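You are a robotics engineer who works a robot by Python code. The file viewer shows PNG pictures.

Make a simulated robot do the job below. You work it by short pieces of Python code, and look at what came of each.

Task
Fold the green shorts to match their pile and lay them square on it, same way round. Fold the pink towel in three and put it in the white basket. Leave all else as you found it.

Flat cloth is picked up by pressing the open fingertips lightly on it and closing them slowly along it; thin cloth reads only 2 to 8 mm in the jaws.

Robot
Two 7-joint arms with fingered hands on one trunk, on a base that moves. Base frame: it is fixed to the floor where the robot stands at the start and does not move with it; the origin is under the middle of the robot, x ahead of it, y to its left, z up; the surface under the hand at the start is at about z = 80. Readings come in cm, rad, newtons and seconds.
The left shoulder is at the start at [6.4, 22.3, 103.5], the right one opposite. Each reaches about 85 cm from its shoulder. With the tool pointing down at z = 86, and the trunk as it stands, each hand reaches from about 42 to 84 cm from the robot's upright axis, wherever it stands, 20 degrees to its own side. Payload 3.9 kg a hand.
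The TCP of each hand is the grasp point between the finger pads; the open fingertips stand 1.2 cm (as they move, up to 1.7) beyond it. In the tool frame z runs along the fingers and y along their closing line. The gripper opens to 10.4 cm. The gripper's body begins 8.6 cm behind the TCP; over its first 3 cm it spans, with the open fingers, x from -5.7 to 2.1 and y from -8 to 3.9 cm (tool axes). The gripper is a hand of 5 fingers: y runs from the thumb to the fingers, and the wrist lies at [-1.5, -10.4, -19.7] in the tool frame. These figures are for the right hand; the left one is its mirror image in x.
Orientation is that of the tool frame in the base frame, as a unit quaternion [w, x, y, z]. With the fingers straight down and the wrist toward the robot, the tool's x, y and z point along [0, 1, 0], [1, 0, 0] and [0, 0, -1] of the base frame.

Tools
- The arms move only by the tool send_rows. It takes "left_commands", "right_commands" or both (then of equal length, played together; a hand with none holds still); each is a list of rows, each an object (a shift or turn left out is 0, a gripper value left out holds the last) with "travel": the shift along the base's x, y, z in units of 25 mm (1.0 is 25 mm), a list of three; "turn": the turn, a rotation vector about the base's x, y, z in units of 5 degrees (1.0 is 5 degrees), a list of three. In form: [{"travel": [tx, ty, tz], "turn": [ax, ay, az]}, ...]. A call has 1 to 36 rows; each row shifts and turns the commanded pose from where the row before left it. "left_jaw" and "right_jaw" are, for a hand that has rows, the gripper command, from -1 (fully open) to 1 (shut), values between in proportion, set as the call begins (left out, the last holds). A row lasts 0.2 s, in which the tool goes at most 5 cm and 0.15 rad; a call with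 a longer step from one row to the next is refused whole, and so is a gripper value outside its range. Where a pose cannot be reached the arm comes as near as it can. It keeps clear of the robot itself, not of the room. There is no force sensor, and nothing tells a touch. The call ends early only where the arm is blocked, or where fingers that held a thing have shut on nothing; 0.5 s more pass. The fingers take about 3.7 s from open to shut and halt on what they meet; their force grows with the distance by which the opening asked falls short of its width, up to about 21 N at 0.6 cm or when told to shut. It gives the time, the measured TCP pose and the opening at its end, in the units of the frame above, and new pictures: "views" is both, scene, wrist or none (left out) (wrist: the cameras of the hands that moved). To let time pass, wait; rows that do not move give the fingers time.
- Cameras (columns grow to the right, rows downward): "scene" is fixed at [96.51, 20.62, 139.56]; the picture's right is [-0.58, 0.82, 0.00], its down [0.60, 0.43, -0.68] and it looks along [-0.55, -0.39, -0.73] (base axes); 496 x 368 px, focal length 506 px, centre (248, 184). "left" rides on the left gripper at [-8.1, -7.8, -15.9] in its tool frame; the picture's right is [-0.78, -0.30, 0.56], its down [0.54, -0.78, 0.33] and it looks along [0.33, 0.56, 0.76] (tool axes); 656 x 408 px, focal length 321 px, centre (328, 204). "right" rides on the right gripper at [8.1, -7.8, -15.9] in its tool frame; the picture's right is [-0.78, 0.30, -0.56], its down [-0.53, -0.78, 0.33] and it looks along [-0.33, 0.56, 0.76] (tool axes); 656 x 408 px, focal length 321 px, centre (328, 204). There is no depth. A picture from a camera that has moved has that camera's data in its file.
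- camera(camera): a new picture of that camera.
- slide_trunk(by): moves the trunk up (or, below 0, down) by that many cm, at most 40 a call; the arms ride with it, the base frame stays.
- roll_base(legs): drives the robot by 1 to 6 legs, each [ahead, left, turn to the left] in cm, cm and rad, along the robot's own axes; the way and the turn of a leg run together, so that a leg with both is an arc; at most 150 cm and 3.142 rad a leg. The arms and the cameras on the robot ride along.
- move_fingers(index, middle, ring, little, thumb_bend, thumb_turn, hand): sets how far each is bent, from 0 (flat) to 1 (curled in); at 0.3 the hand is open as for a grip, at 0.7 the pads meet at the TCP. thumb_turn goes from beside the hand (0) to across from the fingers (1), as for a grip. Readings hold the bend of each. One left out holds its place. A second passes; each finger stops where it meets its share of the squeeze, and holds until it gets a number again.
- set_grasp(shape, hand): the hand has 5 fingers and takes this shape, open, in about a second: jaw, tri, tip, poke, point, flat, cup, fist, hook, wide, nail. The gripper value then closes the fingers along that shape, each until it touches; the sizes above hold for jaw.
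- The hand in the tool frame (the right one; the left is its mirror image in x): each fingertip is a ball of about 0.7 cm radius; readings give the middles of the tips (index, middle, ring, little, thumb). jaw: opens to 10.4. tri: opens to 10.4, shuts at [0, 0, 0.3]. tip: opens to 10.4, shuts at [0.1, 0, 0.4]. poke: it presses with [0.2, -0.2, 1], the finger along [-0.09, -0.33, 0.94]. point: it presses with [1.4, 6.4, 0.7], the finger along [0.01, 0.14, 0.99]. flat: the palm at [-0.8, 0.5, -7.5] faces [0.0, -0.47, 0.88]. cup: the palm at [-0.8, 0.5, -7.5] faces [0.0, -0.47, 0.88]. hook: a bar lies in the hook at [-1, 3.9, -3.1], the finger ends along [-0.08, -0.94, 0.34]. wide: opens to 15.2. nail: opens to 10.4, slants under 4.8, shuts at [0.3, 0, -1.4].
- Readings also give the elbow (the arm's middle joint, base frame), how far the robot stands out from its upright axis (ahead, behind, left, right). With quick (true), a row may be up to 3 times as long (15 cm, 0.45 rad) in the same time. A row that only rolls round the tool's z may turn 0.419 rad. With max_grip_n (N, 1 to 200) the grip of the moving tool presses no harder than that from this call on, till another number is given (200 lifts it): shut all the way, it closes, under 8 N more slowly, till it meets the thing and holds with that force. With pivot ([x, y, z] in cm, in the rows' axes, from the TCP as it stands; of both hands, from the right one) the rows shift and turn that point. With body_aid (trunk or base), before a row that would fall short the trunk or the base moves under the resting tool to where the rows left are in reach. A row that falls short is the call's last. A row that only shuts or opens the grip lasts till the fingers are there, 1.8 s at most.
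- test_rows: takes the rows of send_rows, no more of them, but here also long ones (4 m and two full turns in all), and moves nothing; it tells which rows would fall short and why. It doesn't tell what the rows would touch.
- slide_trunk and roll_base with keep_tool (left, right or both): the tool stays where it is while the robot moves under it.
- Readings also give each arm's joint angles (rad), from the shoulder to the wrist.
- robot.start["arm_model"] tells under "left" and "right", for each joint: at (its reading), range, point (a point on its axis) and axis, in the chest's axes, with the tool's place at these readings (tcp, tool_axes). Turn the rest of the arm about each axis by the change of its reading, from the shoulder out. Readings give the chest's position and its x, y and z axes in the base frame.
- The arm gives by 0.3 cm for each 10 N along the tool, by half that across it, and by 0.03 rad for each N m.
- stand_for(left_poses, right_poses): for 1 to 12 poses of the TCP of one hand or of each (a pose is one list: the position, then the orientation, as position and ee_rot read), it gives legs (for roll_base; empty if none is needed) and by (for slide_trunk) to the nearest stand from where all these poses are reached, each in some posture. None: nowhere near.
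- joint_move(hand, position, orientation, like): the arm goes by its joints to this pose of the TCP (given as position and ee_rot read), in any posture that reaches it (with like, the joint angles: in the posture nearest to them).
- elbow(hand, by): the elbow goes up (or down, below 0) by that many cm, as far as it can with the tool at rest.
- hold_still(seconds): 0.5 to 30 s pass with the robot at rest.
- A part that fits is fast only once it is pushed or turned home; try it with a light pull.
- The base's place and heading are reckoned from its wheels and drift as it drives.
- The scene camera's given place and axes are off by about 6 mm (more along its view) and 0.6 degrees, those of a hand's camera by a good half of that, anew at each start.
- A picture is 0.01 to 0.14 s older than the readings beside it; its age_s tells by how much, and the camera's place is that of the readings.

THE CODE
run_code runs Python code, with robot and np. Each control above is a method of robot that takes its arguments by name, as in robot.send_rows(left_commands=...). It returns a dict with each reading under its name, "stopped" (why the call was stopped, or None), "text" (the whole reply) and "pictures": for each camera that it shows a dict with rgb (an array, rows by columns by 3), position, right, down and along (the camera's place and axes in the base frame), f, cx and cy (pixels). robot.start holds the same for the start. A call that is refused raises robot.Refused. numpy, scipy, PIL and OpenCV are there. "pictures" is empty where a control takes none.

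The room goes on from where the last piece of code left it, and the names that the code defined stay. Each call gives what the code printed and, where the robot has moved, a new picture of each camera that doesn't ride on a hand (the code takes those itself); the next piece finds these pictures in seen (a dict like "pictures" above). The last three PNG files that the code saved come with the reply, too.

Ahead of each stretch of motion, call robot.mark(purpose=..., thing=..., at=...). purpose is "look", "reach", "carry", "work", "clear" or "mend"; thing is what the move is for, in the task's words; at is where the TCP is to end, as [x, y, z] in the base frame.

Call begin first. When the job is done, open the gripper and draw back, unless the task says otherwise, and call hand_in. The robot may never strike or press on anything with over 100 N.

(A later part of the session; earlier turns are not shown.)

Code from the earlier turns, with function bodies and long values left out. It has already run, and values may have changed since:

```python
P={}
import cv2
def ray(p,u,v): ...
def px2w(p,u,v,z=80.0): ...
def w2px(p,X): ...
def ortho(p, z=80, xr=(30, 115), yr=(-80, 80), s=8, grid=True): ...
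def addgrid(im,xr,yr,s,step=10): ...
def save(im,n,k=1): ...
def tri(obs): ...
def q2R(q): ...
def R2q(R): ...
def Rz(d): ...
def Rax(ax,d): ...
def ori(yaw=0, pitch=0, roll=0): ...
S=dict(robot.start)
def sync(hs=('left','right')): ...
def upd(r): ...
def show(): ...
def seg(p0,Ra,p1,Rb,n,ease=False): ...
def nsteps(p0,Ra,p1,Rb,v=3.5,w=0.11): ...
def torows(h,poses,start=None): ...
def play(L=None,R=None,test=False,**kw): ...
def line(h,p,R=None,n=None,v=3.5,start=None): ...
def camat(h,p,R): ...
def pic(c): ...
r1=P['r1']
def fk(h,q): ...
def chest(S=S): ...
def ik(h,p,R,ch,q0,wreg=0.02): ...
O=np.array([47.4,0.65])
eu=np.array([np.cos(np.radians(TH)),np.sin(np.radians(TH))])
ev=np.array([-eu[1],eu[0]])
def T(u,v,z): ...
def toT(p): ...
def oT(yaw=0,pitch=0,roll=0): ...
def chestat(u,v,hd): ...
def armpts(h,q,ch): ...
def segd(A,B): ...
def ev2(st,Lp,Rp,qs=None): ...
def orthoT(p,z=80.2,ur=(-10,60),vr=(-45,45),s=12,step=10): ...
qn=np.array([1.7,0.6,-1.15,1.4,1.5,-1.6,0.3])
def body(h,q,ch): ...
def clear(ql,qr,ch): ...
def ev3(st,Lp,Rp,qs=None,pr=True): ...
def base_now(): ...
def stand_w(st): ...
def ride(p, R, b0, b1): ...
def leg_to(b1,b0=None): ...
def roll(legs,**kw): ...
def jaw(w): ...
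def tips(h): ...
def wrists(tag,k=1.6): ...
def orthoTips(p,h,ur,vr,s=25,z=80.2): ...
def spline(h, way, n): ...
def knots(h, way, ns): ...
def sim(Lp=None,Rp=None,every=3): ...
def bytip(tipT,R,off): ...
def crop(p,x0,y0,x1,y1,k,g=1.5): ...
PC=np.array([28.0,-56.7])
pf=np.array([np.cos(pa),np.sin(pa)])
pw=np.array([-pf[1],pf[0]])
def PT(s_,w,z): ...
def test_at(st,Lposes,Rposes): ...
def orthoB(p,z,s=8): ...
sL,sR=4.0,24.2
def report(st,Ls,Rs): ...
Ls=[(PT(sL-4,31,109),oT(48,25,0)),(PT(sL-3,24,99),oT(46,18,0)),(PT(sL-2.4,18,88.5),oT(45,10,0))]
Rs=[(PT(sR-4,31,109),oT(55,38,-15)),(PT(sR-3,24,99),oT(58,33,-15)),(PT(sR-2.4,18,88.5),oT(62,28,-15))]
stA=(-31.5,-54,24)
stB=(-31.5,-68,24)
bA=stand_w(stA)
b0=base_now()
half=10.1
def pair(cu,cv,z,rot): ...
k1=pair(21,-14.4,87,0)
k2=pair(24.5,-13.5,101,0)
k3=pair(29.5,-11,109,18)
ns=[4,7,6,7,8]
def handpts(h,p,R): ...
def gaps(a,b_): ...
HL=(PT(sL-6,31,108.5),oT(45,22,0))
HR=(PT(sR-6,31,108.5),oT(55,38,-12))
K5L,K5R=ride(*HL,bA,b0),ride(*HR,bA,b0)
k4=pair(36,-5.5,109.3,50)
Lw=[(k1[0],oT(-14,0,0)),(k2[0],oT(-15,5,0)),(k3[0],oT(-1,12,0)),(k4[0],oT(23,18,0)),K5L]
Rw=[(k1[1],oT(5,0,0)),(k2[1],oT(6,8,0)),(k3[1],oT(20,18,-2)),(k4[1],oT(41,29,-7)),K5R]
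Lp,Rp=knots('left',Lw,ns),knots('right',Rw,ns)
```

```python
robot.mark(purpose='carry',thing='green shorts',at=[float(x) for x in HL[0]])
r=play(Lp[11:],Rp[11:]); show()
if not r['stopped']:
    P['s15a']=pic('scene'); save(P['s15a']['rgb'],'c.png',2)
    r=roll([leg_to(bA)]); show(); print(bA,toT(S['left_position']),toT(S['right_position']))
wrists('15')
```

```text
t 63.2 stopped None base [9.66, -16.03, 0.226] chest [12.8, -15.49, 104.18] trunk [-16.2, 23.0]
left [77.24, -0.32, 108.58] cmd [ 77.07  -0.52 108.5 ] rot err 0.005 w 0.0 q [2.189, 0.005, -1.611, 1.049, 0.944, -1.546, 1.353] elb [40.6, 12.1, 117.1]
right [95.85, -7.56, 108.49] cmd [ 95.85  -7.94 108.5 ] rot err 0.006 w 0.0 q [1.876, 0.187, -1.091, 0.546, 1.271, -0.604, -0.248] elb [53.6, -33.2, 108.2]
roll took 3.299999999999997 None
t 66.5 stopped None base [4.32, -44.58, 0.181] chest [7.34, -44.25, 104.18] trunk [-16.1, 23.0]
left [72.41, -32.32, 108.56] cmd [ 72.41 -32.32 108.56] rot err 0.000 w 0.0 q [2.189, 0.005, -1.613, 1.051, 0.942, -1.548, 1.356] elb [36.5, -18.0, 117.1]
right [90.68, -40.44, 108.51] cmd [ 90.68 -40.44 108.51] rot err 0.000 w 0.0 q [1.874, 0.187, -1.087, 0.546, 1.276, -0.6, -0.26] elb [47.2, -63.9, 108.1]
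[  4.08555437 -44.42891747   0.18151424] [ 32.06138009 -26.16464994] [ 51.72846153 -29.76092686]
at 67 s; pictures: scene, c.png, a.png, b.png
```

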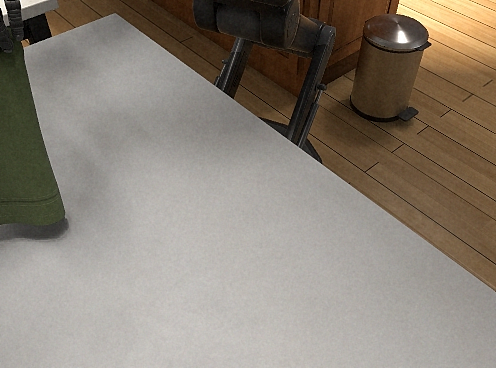

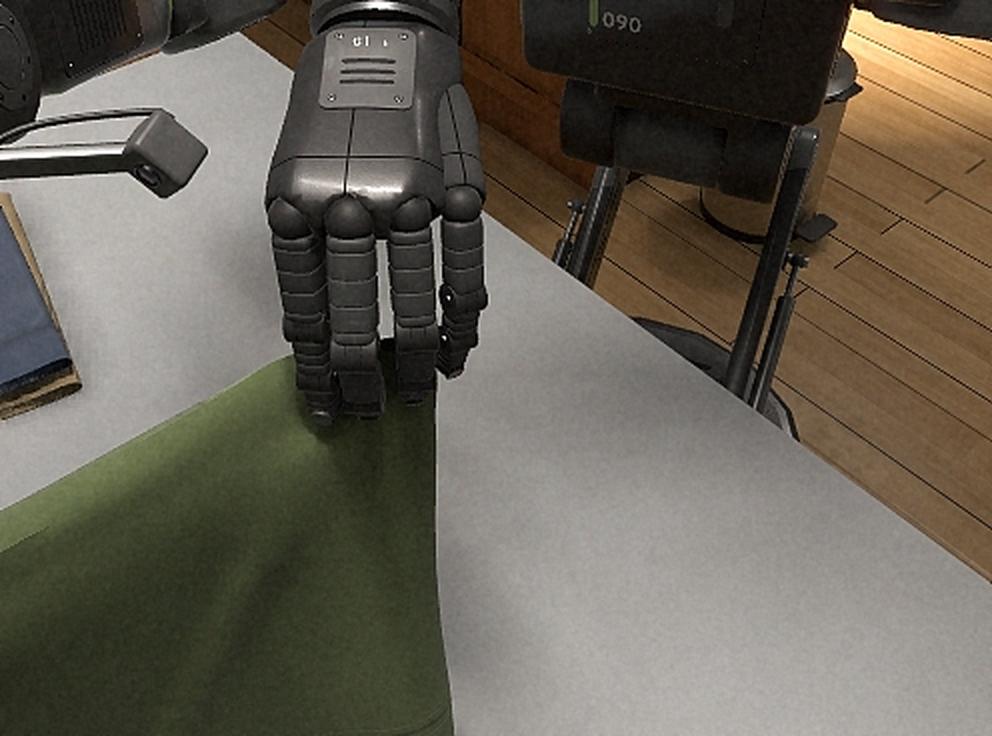

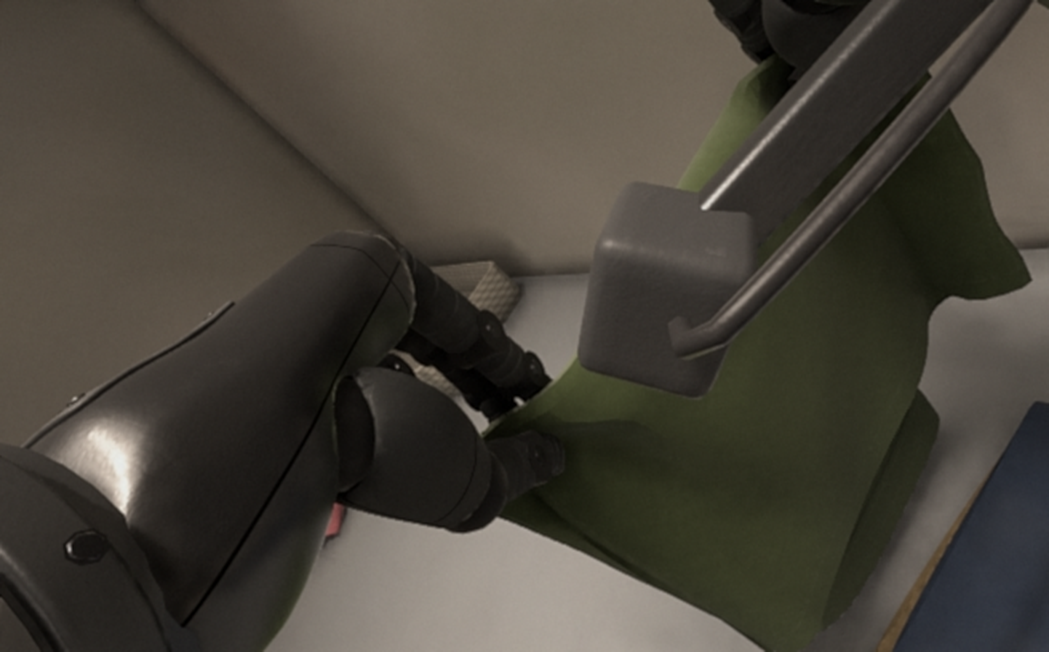

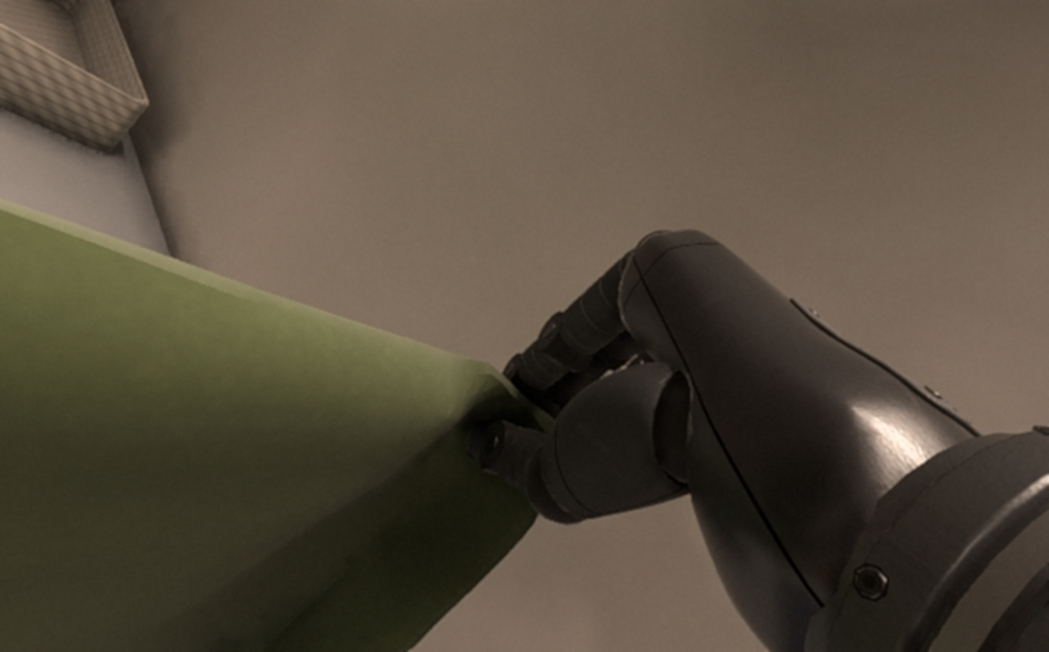

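```python
l15=P['left15']
def toP(X): d=toT(X)-PC; return np.round([d@pf,d@pw],1)
print('B',toT(px2w(l15,1036/1.6,403/1.6,82.4)),toP(px2w(l15,1036/1.6,403/1.6,82.4)),'edge',toP(px2w(l15,903/1.6,650/1.6,82.4)))
for z in (89,91): print('hem corner',toP(px2w(l15,1030/1.6,280/1.6,z)),toP(px2w(l15,930/1.6,320/1.6,z)),toP(px2w(l15,885/1.6,450/1.6,z)),toP(px2w(l15,826/1.6,620/1.6,z)))
print('waist',toP(px2w(l15,938/1.6,420/1.6,83)),toP(px2w(seen['scene'],66,216,83)))
print(toP(S['left_position']),toP(S['right_position']))
Lw=[(PT(sL-4.6,25.5,102),oT(45,18,0)),(PT(sL-3.4,20.5,95),oT(45,14,0)),(PT(sL-2.2,16.5,88.8),oT(44,10,0))]
Rw=[(PT(sR-4.4,25.5,102),oT(60,35,-13)),(PT(sR-3.2,20.5,95),oT(63,32,-14)),(PT(sR-2.0,16.5,88.8),oT(64,28,-14))]
Lp,Rp=knots('left',Lw,[6,6,6]),knots('right',Rw,[6,6,6])
play(Lp,Rp,test=True); sim(Lp,Rp); print([gaps(a,b_)[0] for a,b_ in zip(Lp[::3],Rp[::3])])
```

```text
B [ 50.92697615 -34.67946269] [18.5 25.8] edge [ 1.5 25.9]
hem corner [22.7 26.8] [18.9 30.2] [ 9.7 28.8] [-0.  27.2]
hem corner [21.1 26. ] [17.5 29.3] [ 9.  27.9] [-0.2 26.4]
waist [15.3 29.5] [-2.  35.9]
[-1.6 30.8] [18.4 30.8]
every row is in reach
left fingertips at the last pose, as now bent (base frame): [[70.8, -46.8, 88.4], [69.7, -45.4, 88.4], [68.3, -44.1, 88.7], [67.5, -43.0, 90.0], [68.6, -47.2, 88.3]]
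right fingertips at the last pose, as now bent (base frame): [[88.5, -54.2, 88.6], [89.4, -55.4, 88.7], [90.1, -57.0, 89.3], [90.5, -58.1, 90.8], [87.4, -55.3, 87.9]]
2  l err 0.0 elb [ -5. -22. 116.] wr [ 19. -40. 120.] r err 0.0 elb [ 16. -66. 106.] wr [ 39. -48. 115.] clr 2.6
5  l err 0.0 elb [ -4. -23. 114.] wr [ 20. -42. 118.] r err 0.0 elb [ 17. -69. 103.] wr [ 40. -51. 112.] clr 3.3
8  l err 0.0 elb [ -3. -25. 112.] wr [ 20. -44. 115.] r err 0.0 elb [ 17. -71. 101.] wr [ 40. -54. 109.] clr 3.2
11  l err 0.0 elb [ -2. -27. 111.] wr [ 21. -46. 112.] r err 0.0 elb [ 17. -73.  99.] wr [ 41. -56. 106.] clr 3.0
14  l err 0.0 elb [ -2. -28. 109.] wr [ 21. -48. 109.] r err 0.0 elb [ 16. -74.  98.] wr [ 41. -58. 103.] clr 2.9
17  l err 0.0 elb [ -1. -30. 107.] wr [ 22. -49. 106.] r err 0.0 elb [ 16. -75.  97.] wr [ 42. -60. 101.] clr 2.7
[(7.2, 'thumb', 'cam'), (8.0, 'thumb', 'cam'), (8.6, 'thumb', 'cam'), (8.9, 'thumb', 'cam'), (9.0, 'cam', 'cam'), (8.8, 'cam', 'cam')]
at 70 s; pictures: scene
```

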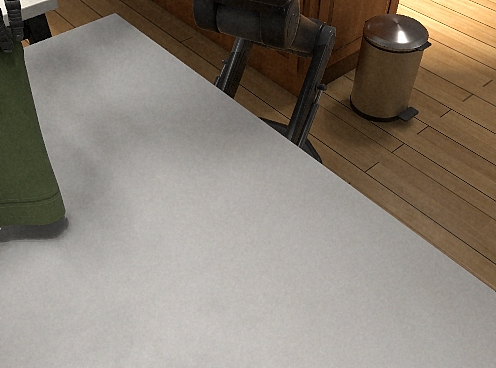

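```python
Lw=[(PT(sL-4.8,28.3,102.3),oT(46,18,0)),(PT(sL-3.4,21.5,96),oT(46,14,0)),(PT(sL-2.2,16.2,89.8),oT(45,10,0))]
Rw=[(PT(sR-4.6,28.3,102.3),oT(60,35,-13)),(PT(sR-3.2,21.5,96),oT(65,32,-15)),(PT(sR-2.0,16.2,89.8),oT(67,28,-15))]
Lp,Rp=knots('left',Lw,[5,6,6]),knots('right',Rw,[5,6,6])
t=play(Lp,Rp,test=True)
if 'every row' in t['text']:
    robot.mark(purpose='carry',thing='green shorts',at=[float(x) for x in Lw[-1][0]])
    r=play(Lp,Rp); show(); wrists('16')
    save(pic('scene')['rgb'][40:300,0:200],'c.png',4)
```

```text
every row is in reach
left fingertips at the last pose, as now bent (base frame): [[70.7, -47.1, 89.4], [69.6, -45.7, 89.4], [68.2, -44.4, 89.7], [67.3, -43.3, 91.0], [68.6, -47.5, 89.3]]
right fingertips at the last pose, as now bent (base frame): [[88.4, -54.4, 89.6], [89.3, -55.6, 89.7], [90.0, -57.2, 90.4], [90.5, -58.2, 91.9], [87.3, -55.6, 88.9]]
t 75.6 stopped None base [4.32, -44.58, 0.181] chest [7.34, -44.32, 104.11] trunk [-16.1, 23.0]
left [69.72, -46.89, 89.95] cmd [ 69.54 -46.99  89.8 ] rot err 0.009 w 0.0 q [1.883, -0.328, -1.618, 0.853, 0.883, -1.562, 1.553] elb [38.7, -28.4, 107.1]
right [87.99, -55.17, 89.68] cmd [ 88.16 -55.32  89.8 ] rot err 0.007 w 0.0 q [1.496, 0.562, -0.935, 0.855, 1.592, -0.703, -0.817] elb [45.2, -76.2, 97.1]
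at 76 s; pictures: scene, a.png, b.png, c.png
```

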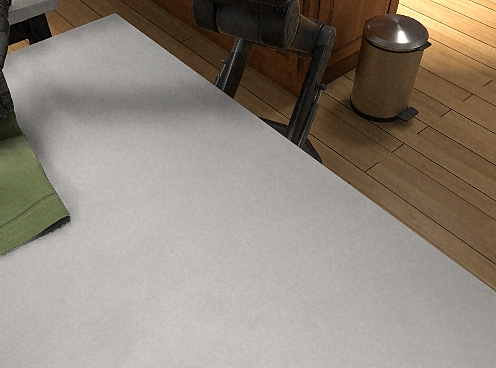

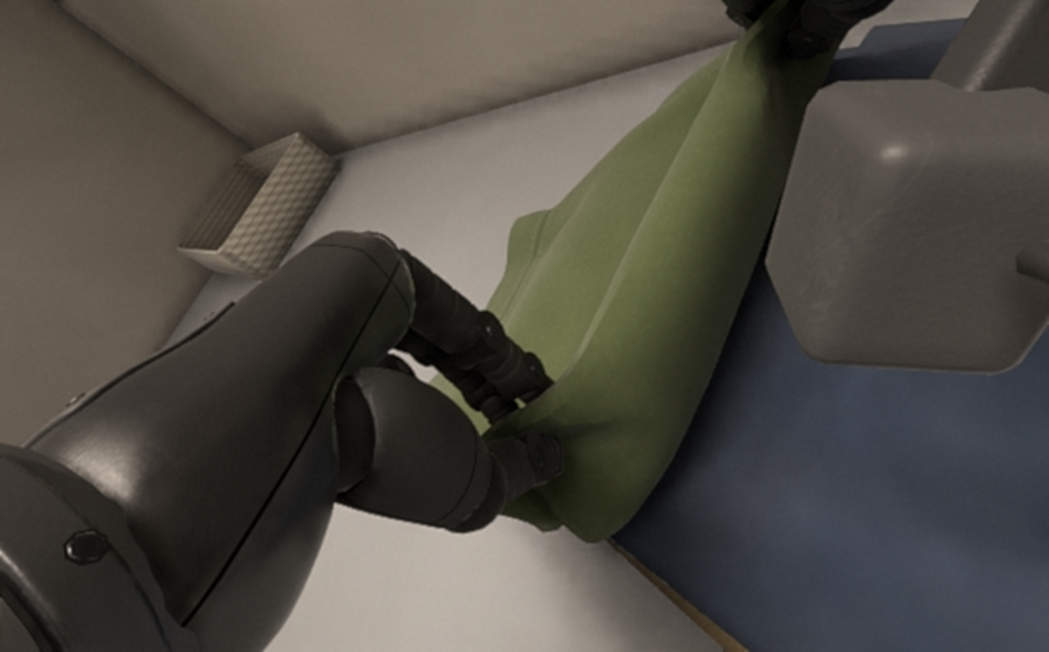

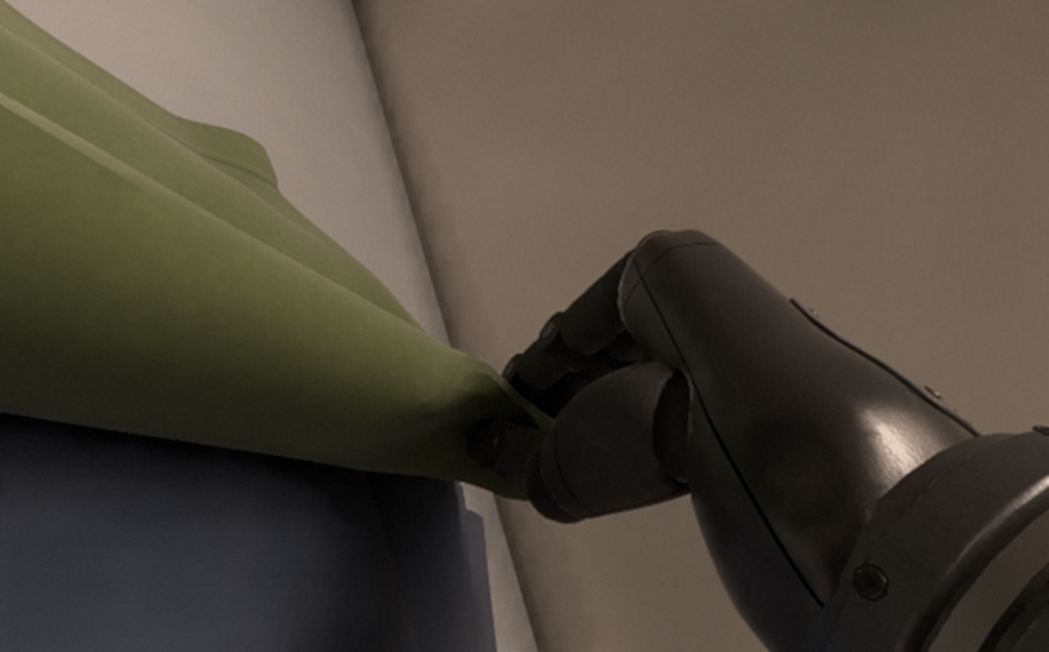

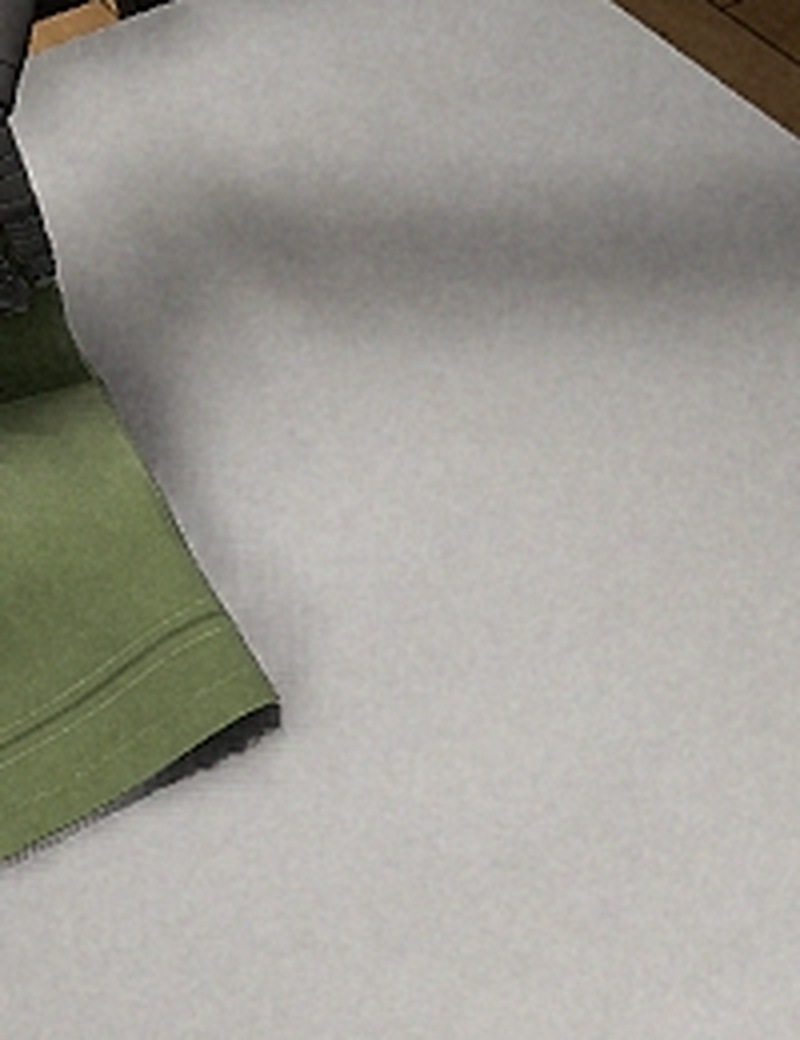

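```python
Lw=[(PT(sL-1.6,16.0,86),oT(45,10,0))]; Rw=[(PT(sR-1.3,16.0,86),oT(67,27,-15))]
Lp,Rp=knots('left',Lw,[4]),knots('right',Rw,[4])
t=play(Lp,Rp,test=True)
if 'every row' in t['text']:
    robot.mark(purpose='carry',thing='green shorts',at=[float(x) for x in PT(sL,4,86)])
    r=play(Lp,Rp); show()
    b=base_now(); b1=b.copy(); b1[:2]+=-12*ev
    r=roll([leg_to(b1)]); show(); print(toP(S['left_position']),toP(S['right_position']))
    wrists('17')
    save(pic('scene')['rgb'][40:300,0:200],'c.png',4)
```

```text
every row is in reach
left fingertips at the last pose, as now bent (base frame): [[71.1, -47.6, 85.5], [70.1, -46.1, 85.6], [68.7, -44.9, 85.9], [67.8, -43.8, 87.2], [69.1, -47.9, 85.5]]
right fingertips at the last pose, as now bent (base frame): [[88.9, -54.9, 85.8], [89.9, -56.2, 86.0], [90.6, -57.6, 86.6], [91.1, -58.7, 88.1], [87.8, -56.1, 85.1]]
t 77.1 stopped None base [4.32, -44.59, 0.181] chest [7.1, -44.34, 104.15] trunk [-16.1, 23.0]
left [70.16, -47.38, 86.6] cmd [ 70.01 -47.42  86.  ] rot err 0.014 w 0.0 q [1.815, -0.36, -1.644, 0.796, 0.84, -1.511, 1.566] elb [38.6, -29.3, 104.9]
right [88.43, -55.62, 86.27] cmd [ 88.72 -55.79  86.  ] rot err 0.008 w 0.0 q [1.456, 0.517, -0.901, 0.757, 1.623, -0.696, -0.927] elb [45.3, -74.9, 95.9]
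roll took 1.8000000000000114 None
t 78.9 stopped None base [1.85, -56.09, 0.177] chest [4.55, -56.12, 104.11] trunk [-16.1, 23.1]
left [67.44, -59.37, 86.2] cmd [ 67.44 -59.37  86.2 ] rot err 0.000 w 0.0 q [1.812, -0.36, -1.648, 0.801, 0.84, -1.513, 1.571] elb [36.0, -41.1, 104.8]
right [85.76, -67.7, 85.93] cmd [ 85.76 -67.7   85.93] rot err 0.000 w 0.0 q [1.454, 0.52, -0.902, 0.763, 1.62, -0.695, -0.923] elb [42.4, -86.8, 95.8]
[4.9 4. ] [25.1  3.9]
at 79 s; pictures: scene, a.png, b.png, c.png
```

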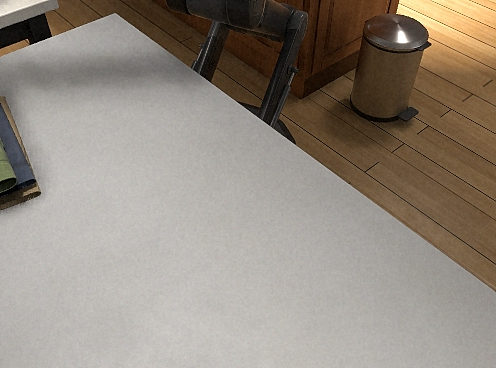

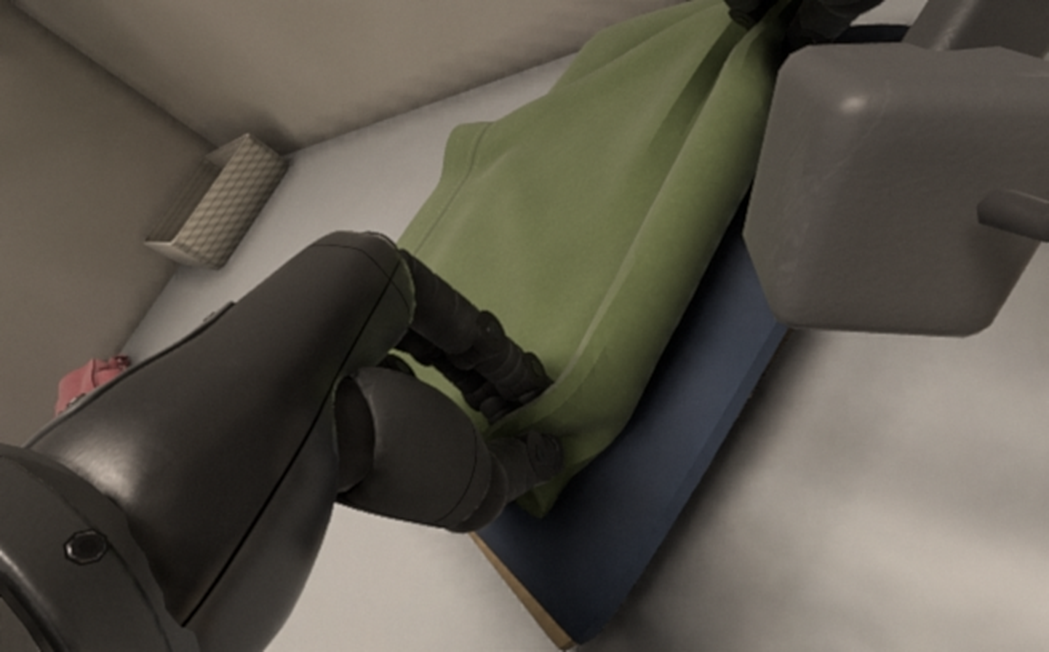

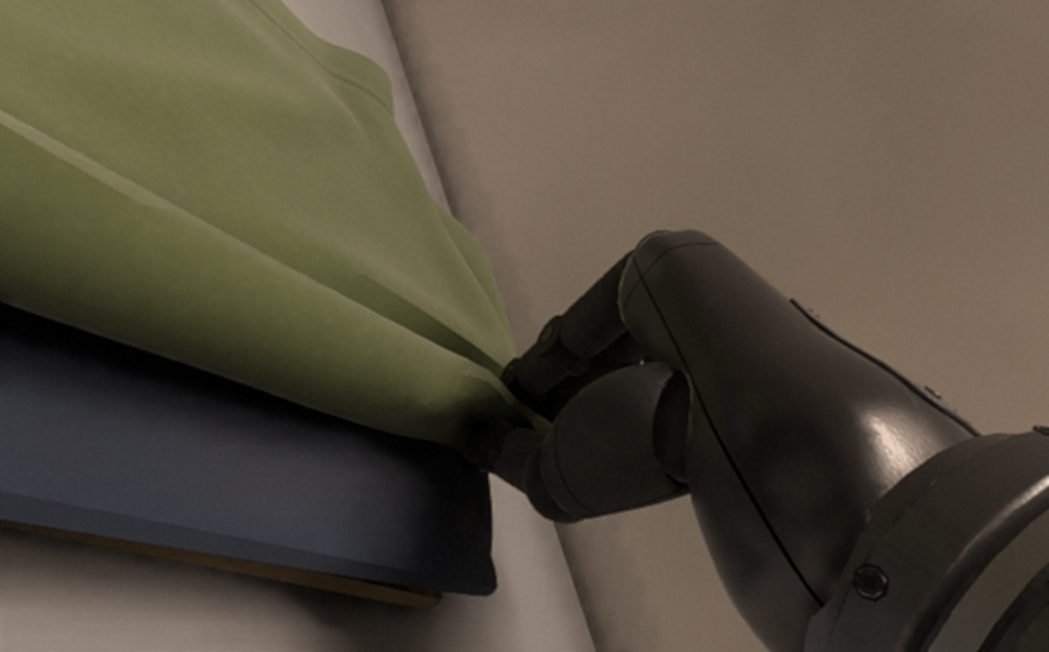

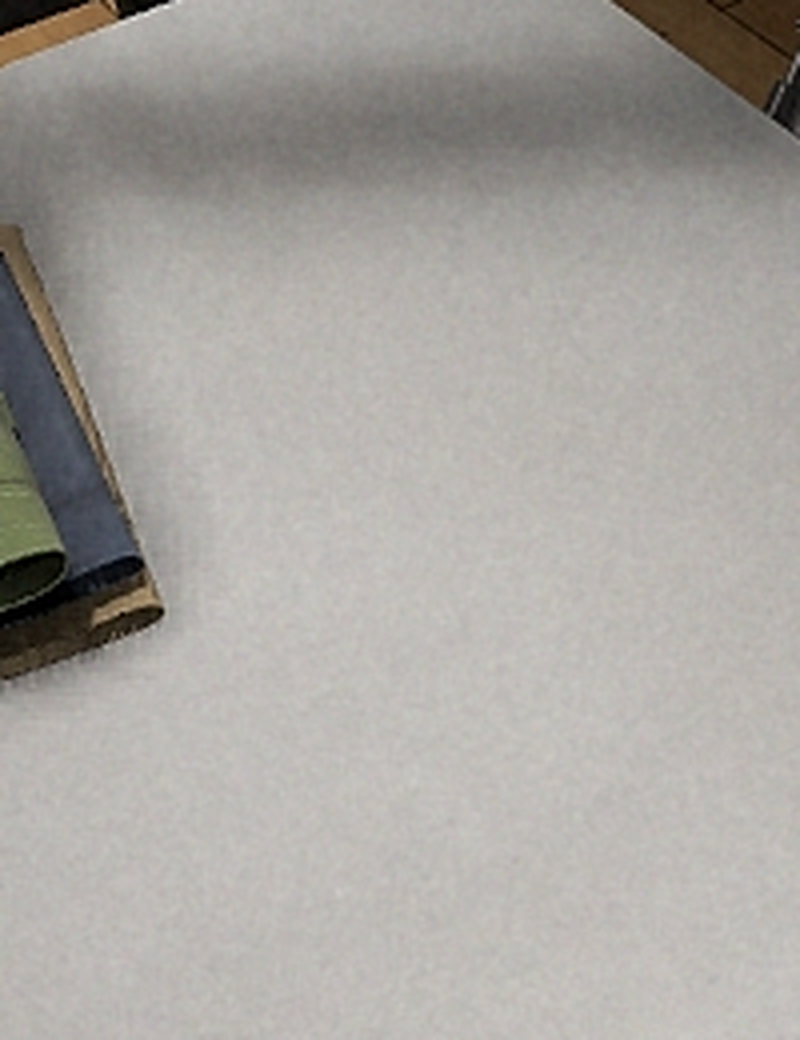

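```python
def orthoP(p,z=83.3,sr=(-6,38),wr=(-8,34),s=18,outline=True):
    H=int((sr[1]-sr[0])*s);W=int((wr[1]-wr[0])*s)
    ss=sr[1]-(np.arange(H)+.5)/s; ws=wr[1]-(np.arange(W)+.5)/s
    UV=PC+ss[:,None,None]*pf+ws[None,:,None]*pw
    XY=O+UV[...,:1]*eu+UV[...,1:]*ev
    X=np.concatenate([XY,np.full((H,W,1),z)],-1); uv=w2px(p,X); a=(X-p['position'])@p['along']; uv[a<1]=-100
    im=cv2.remap(p['rgb'],uv[...,0].astype(np.float32),uv[...,1].astype(np.float32),cv2.INTER_CUBIC)
    im=addgrid(np.clip(im*1.3,0,255).astype(np.uint8),sr,wr,s,5)
    if outline:
        pts=np.array([[(wr[1]-w)*s,(sr[1]-s_)*s] for s_,w in OUT]).astype(np.int32); cv2.polylines(im,[pts],True,(255,0,0),1)
    return im
OUT=[toP(px2w(r1,u,v,82.4)) for u,v in [(52,247),(118,97),(152,108),(181,107),(193,67),(204,64),(298,117),(309.5,125),(295,281)]]; print(OUT)
s=seen['scene']
save(np.concatenate([orthoP(P['left17'],z=82.4,s=15),orthoP(P['right17'],z=82.4,s=15)],1),'a.png')
save(np.concatenate([orthoP(P['left17'],z=83.5,s=15),orthoP(s,z=82.4,s=15)],1),'b.png')
for z in (83,83.5,84): print(z,toP(px2w(s,16.3,182,z)))
print(toP(px2w(s,35.5,181.5,82.2)))
X,e=tri([(P['left17'],458/1.6,125/1.6),(P['right17'],385/1.6,70/1.6)]);print(toP(X),X[2],e)
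X,e=tri([(P['left17'],592/1.6,38/1.6),(P['right17'],452/1.6,215/1.6)]);print(toP(X),X[2],e)
```

```text
[array([-0.5, 26.4]), array([18.5, 26.1]), array([18.7, 22.4]), array([20.5, 19.3]), array([28. , 19.4]), array([29.4, 18.1]), array([27.6,  2. ]), array([27. , -0.3]), array([ 0.2, -0. ])]
83 [ 2.6 25.5]
83.5 [ 2.5 26.1]
84 [ 2.5 26.6]
[ 0. 26.]
[20.1 27.4] 85.33622570268646 [array([0. , 1.5]), array([1.7, 0.3])]
[23.1 13.7] 87.0470208510615 [array([ 0. , 11.6]), array([12. , -0.2])]
at 79 s; pictures: a.png, b.png
```

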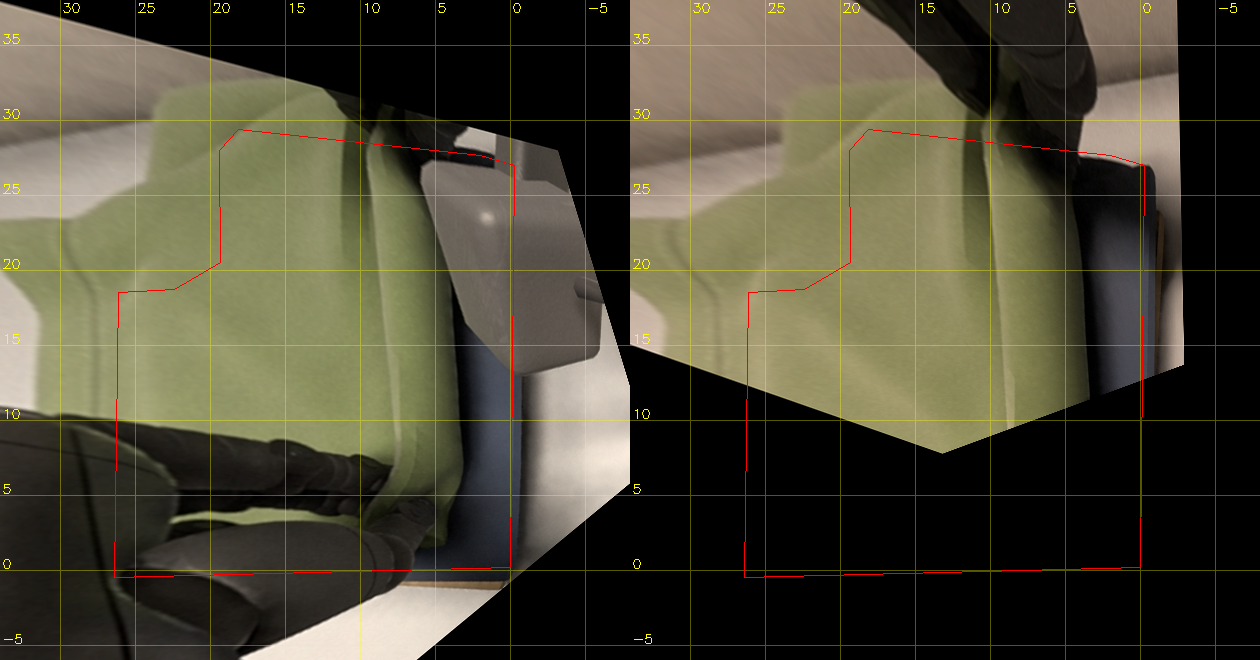

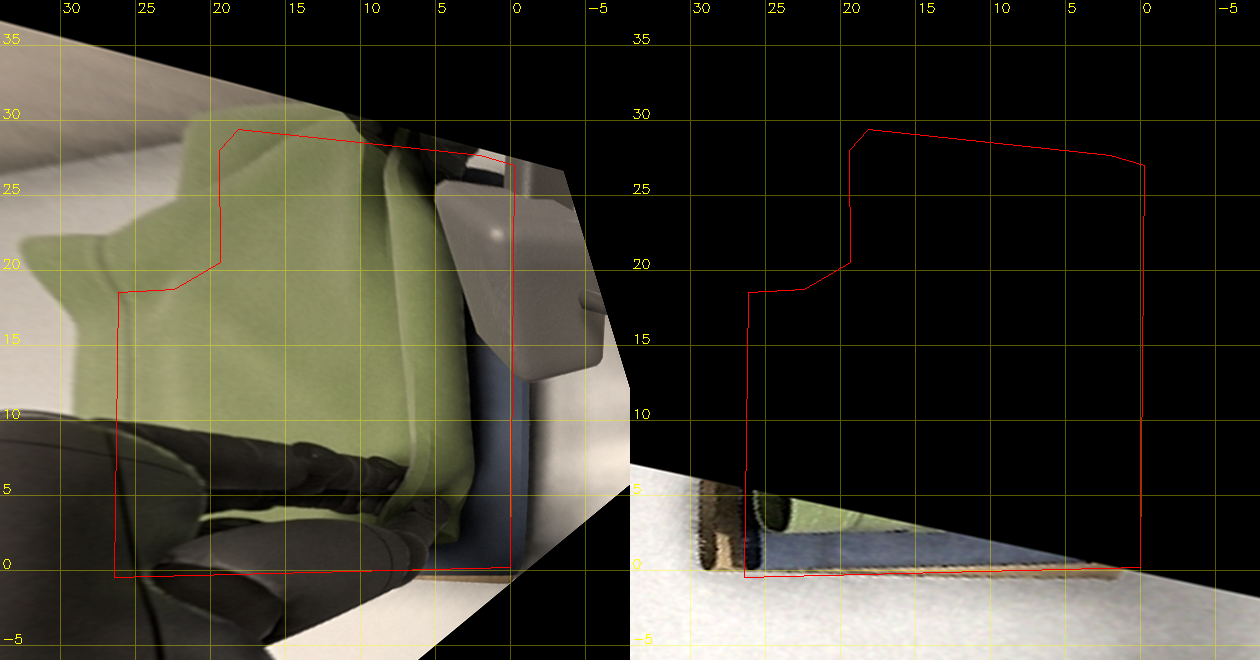

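```python
Lw=[(PT(2.2,3.3,85.6),oT(46,10,0))]; Rw=[(PT(22.5,3.2,85.4),oT(69,27,-13))]
Lp,Rp=knots('left',Lw,[6]),knots('right',Rw,[6])
t=play(Lp,Rp,test=True)
if 'every row' in t['text']:
    robot.mark(purpose='carry',thing='green shorts',at=[float(x) for x in Lw[0][0]])
    r=play(Lp,Rp); show()
    for c in ('left','right'): P[c+'18']=pic(c)
    s=pic('scene')
    save(np.concatenate([orthoP(P['left18'],z=83.5,s=15),orthoP(s,z=82.4,s=15)],1),'b.png')
    save(s['rgb'][80:230,0:100],'c.png',6); save(P['left18']['rgb'],'a.png',1.6)
```

```text
every row is in reach
left fingertips at the last pose, as now bent (base frame): [[65.7, -59.1, 85.3], [64.6, -57.6, 85.3], [63.2, -56.4, 85.6], [62.3, -55.3, 86.9], [63.6, -59.4, 85.1]]
right fingertips at the last pose, as now bent (base frame): [[83.2, -66.4, 85.2], [84.4, -67.7, 85.3], [85.2, -69.0, 86.0], [85.8, -70.1, 87.4], [82.2, -67.7, 84.5]]
t 80.4 stopped None base [1.86, -56.11, 0.177] chest [4.56, -56.05, 104.11] trunk [-16.1, 23.1]
left [64.88, -58.75, 85.83] cmd [ 64.64 -58.93  85.6 ] rot err 0.015 w 0.0 q [1.808, -0.288, -1.644, 0.991, 0.824, -1.609, 1.676] elb [36.4, -38.8, 104.8]
right [83.16, -67.28, 85.58] cmd [ 83.13 -67.31  85.4 ] rot err 0.007 w 0.0 q [1.396, 0.595, -0.895, 0.923, 1.621, -0.709, -0.862] elb [41.2, -89.2, 94.6]
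at 81 s; pictures: scene, b.png, c.png, a.png
```

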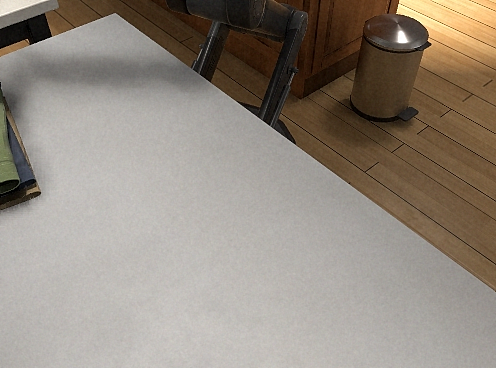

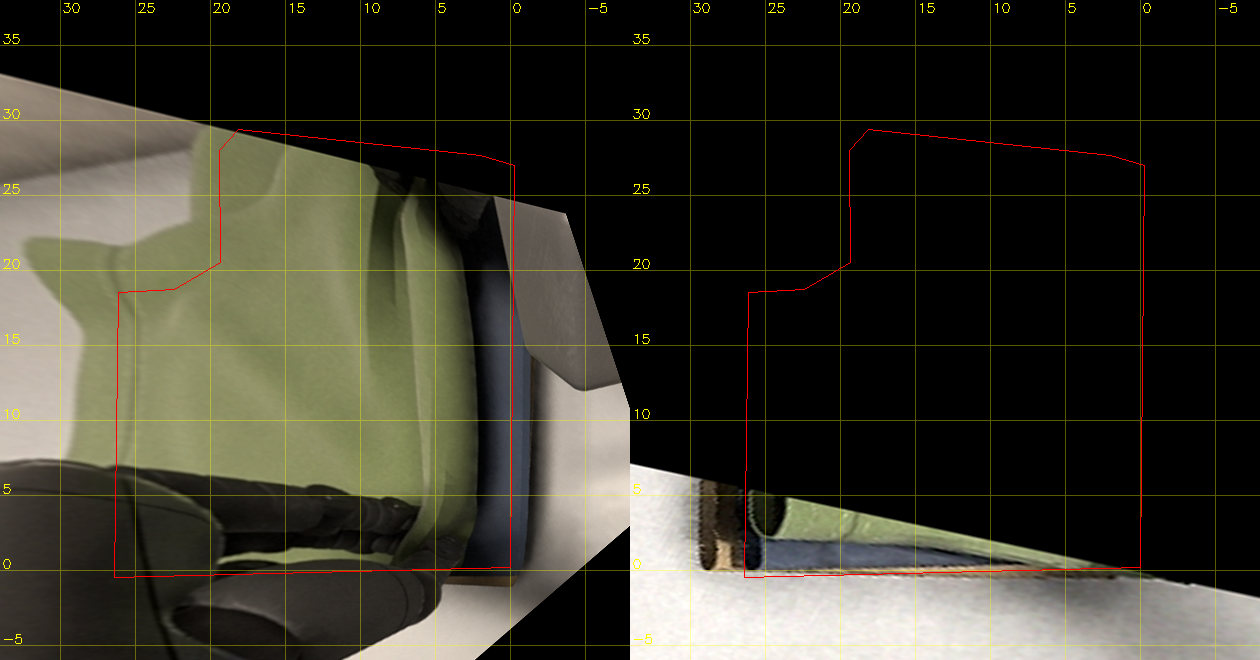

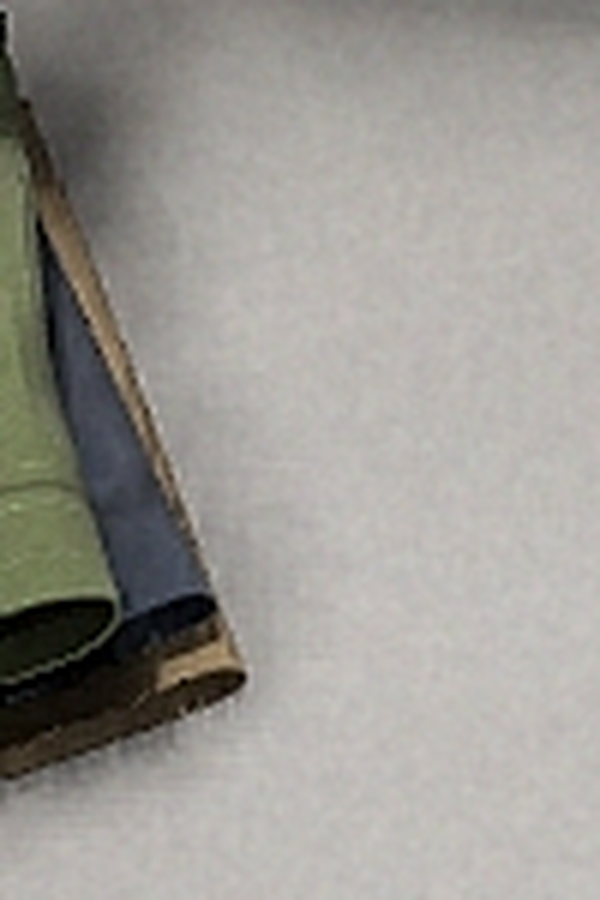

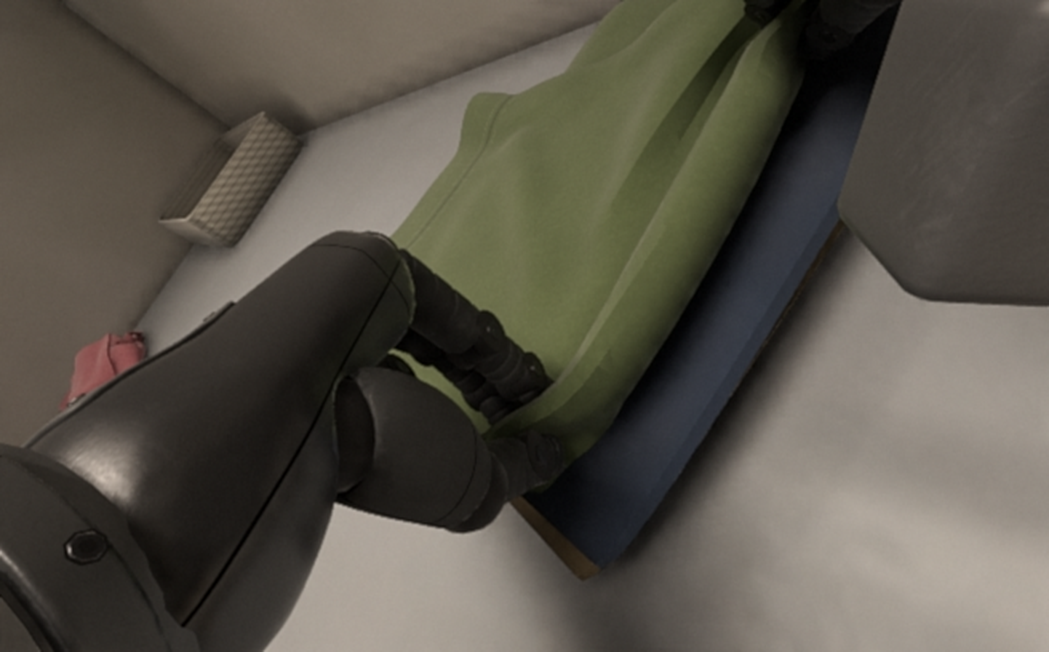

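```python
Lw=[(PT(2.4,0.6,85.2),oT(47,17,0))]; Rw=[(PT(22.7,0.4,85.0),oT(71,34,-12))]
Lp,Rp=knots('left',Lw,[6]),knots('right',Rw,[6])
t=play(Lp,Rp,test=True); q=sim(Lp,Rp); print(q,gaps(Lp[-1],Rp[-1]))
if 'every row' in t['text']:
    robot.mark(purpose='carry',thing='green shorts',at=[float(x) for x in Lw[0][0]])
    r=play(Lp,Rp); show()
    wrists('19'); s=pic('scene')
    save(s['rgb'][80:230,0:100],'c.png',6)
```

```text
every row is in reach
left fingertips at the last pose, as now bent (base frame): [[64.9, -61.5, 84.9], [63.7, -60.1, 84.9], [62.3, -58.9, 85.2], [61.2, -57.9, 86.4], [62.8, -61.9, 84.6]]
right fingertips at the last pose, as now bent (base frame): [[82.2, -69.0, 84.8], [83.5, -70.2, 84.9], [84.3, -71.6, 85.5], [84.8, -72.8, 86.8], [81.3, -70.3, 84.0]]
2  l err 0.0 elb [ -1. -43. 104.] wr [ 19. -65. 102.] r err 0.0 elb [ 15. -90.  93.] wr [ 41. -76.  97.] clr 2.8
5  l err 0.0 elb [ -1. -44. 103.] wr [ 19. -67. 101.] r err 0.0 elb [ 14. -91.  92.] wr [ 42. -78.  95.] clr 3.2
{'left': array([ 1.73793982, -0.38143   , -1.62830205,  0.95759347,  0.65170176,
       -1.67913797,  1.71754732]), 'right': array([ 1.28122567,  0.62840284, -0.73081471,  0.91093672,  1.81708438,
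       -0.73993687, -1.11941889])} [(9.1, 'cam', 'cam'), (12.2, 'thumb', 'cam'), (14.9, 'palm', 'cam')]
t 85.9 stopped None base [1.88, -56.13, 0.177] chest [4.25, -55.79, 104.21] trunk [-16.1, 23.1]
left [63.88, -61.08, 85.51] cmd [ 63.72 -61.48  85.2 ] rot err 0.015 w 0.0 q [1.763, -0.382, -1.667, 0.958, 0.691, -1.667, 1.745] elb [35.8, -41.9, 103.4]
right [82.17, -69.91, 85.73] cmd [ 82.17 -69.95  85.  ] rot err 0.014 w 0.0 q [1.286, 0.637, -0.735, 0.925, 1.813, -0.735, -1.114] elb [39.7, -90.9, 92.4]
at 86 s; pictures: scene, a.png, b.png, c.png
```

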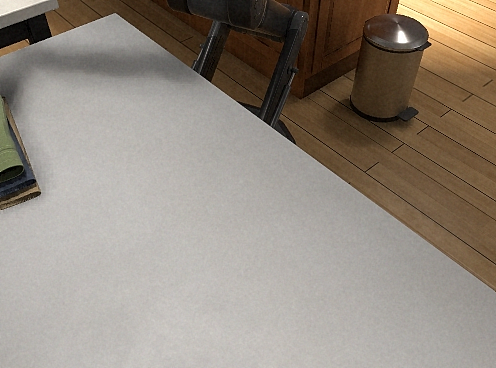

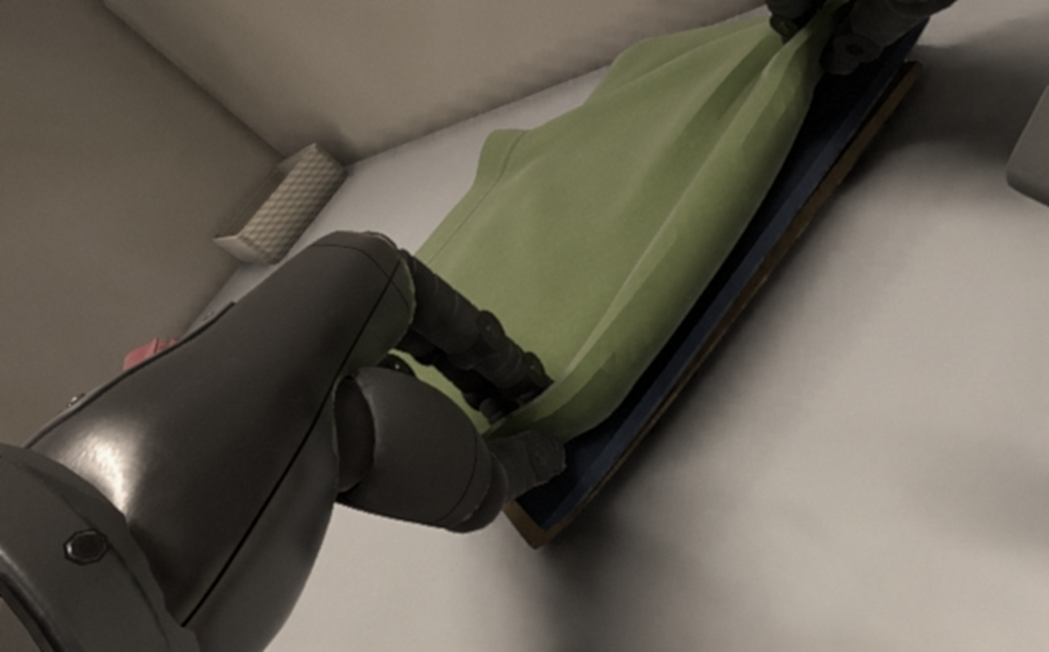

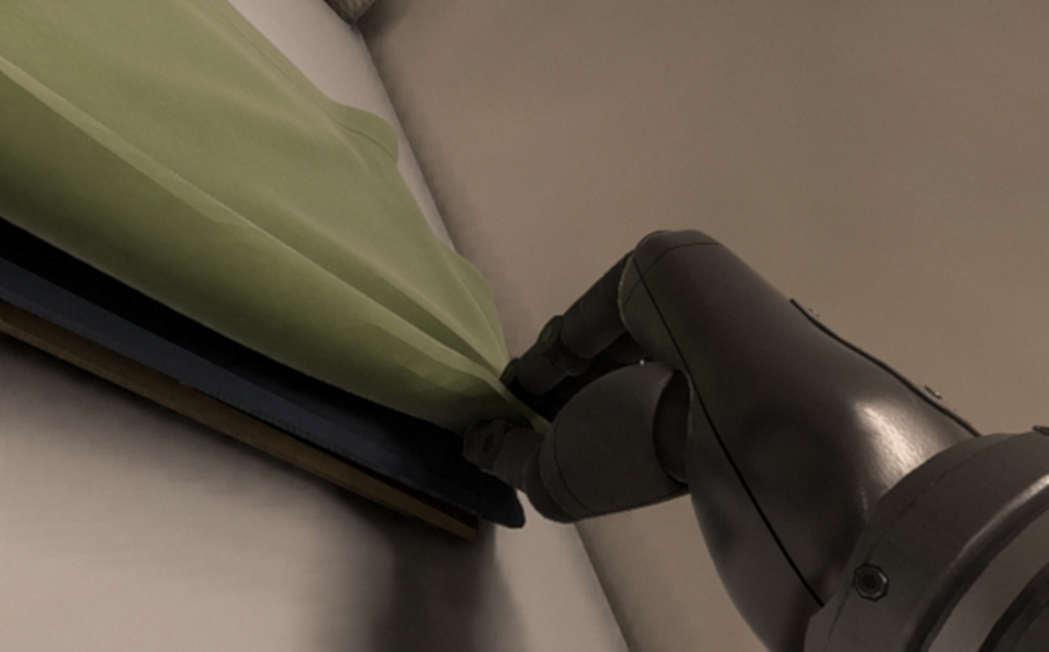

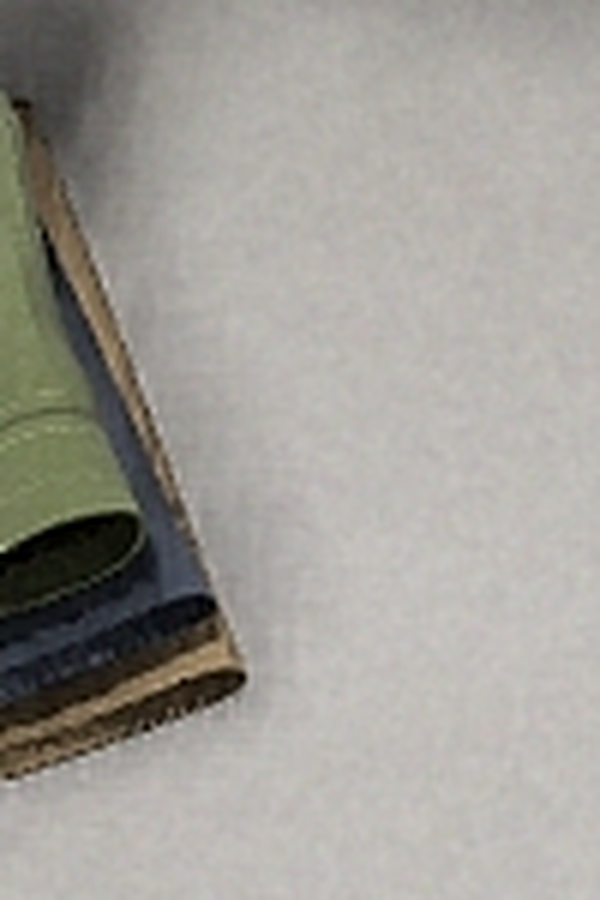

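```python
Lw=[(PT(2.4,0.9,87.0),oT(47,17,0)),(PT(1.0,2.5,98),oT(40,10,0))]; Rw=[(PT(22.7,0.3,87.6),oT(71,34,-12)),(PT(20,-2,99),oT(62,15,-10))]
Lp,Rp=knots('left',Lw,[8,7]),knots('right',Rw,[8,7])
t=play(Lp,Rp,test=True); print([gaps(a,b_)[0] for a,b_ in zip(Lp[::2],Rp[::2])])
if 'every row' in t['text']:
    robot.mark(purpose='clear',thing='green shorts',at=[float(x) for x in Lw[-1][0]])
    r=play(Lp,Rp,left_jaw=jaw(6),right_jaw=jaw(6)); show()
    wrists('20'); s=pic('scene')
    save(np.concatenate([orthoP(P['left20'],z=83.5,s=15),orthoP(P['right20'],z=83.5,s=15)],1),'c.png')
```

```text
every row is in reach
left fingertips at the last pose, as now bent (base frame): [[64.3, -59.4, 97.6], [63.3, -57.8, 97.6], [62.0, -56.5, 97.9], [61.3, -55.3, 99.2], [62.2, -59.5, 97.5]]
right fingertips at the last pose, as now bent (base frame): [[78.9, -70.2, 98.6], [79.9, -71.5, 98.7], [80.7, -72.9, 99.5], [81.4, -73.8, 100.9], [77.6, -71.4, 98.3]]
[(9.0, 'cam', 'cam'), (8.9, 'cam', 'cam'), (8.7, 'cam', 'cam'), (8.5, 'cam', 'cam'), (8.0, 'cam', 'cam'), (7.1, 'cam', 'cam'), (6.3, 'cam', 'cam'), (5.6, 'cam', 'cam')]
t 90.4 stopped None base [1.85, -56.11, 0.177] chest [4.51, -56.05, 104.14] trunk [-16.1, 23.1]
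left [63.19, -59.08, 98.08] cmd [ 63.22 -59.17  98.  ] rot err 0.004 w 6.08 q [2.014, -0.234, -1.494, 1.063, 0.951, -1.684, 1.499] elb [35.7, -37.3, 111.5]
right [78.65, -71.06, 99.01] cmd [ 78.72 -71.04  99.  ] rot err 0.004 w 5.98 q [1.719, 0.7, -1.028, 1.073, 1.45, -1.093, -0.412] elb [41.2, -92.0, 103.4]
at 90 s; pictures: scene, a.png, b.png, c.png
```

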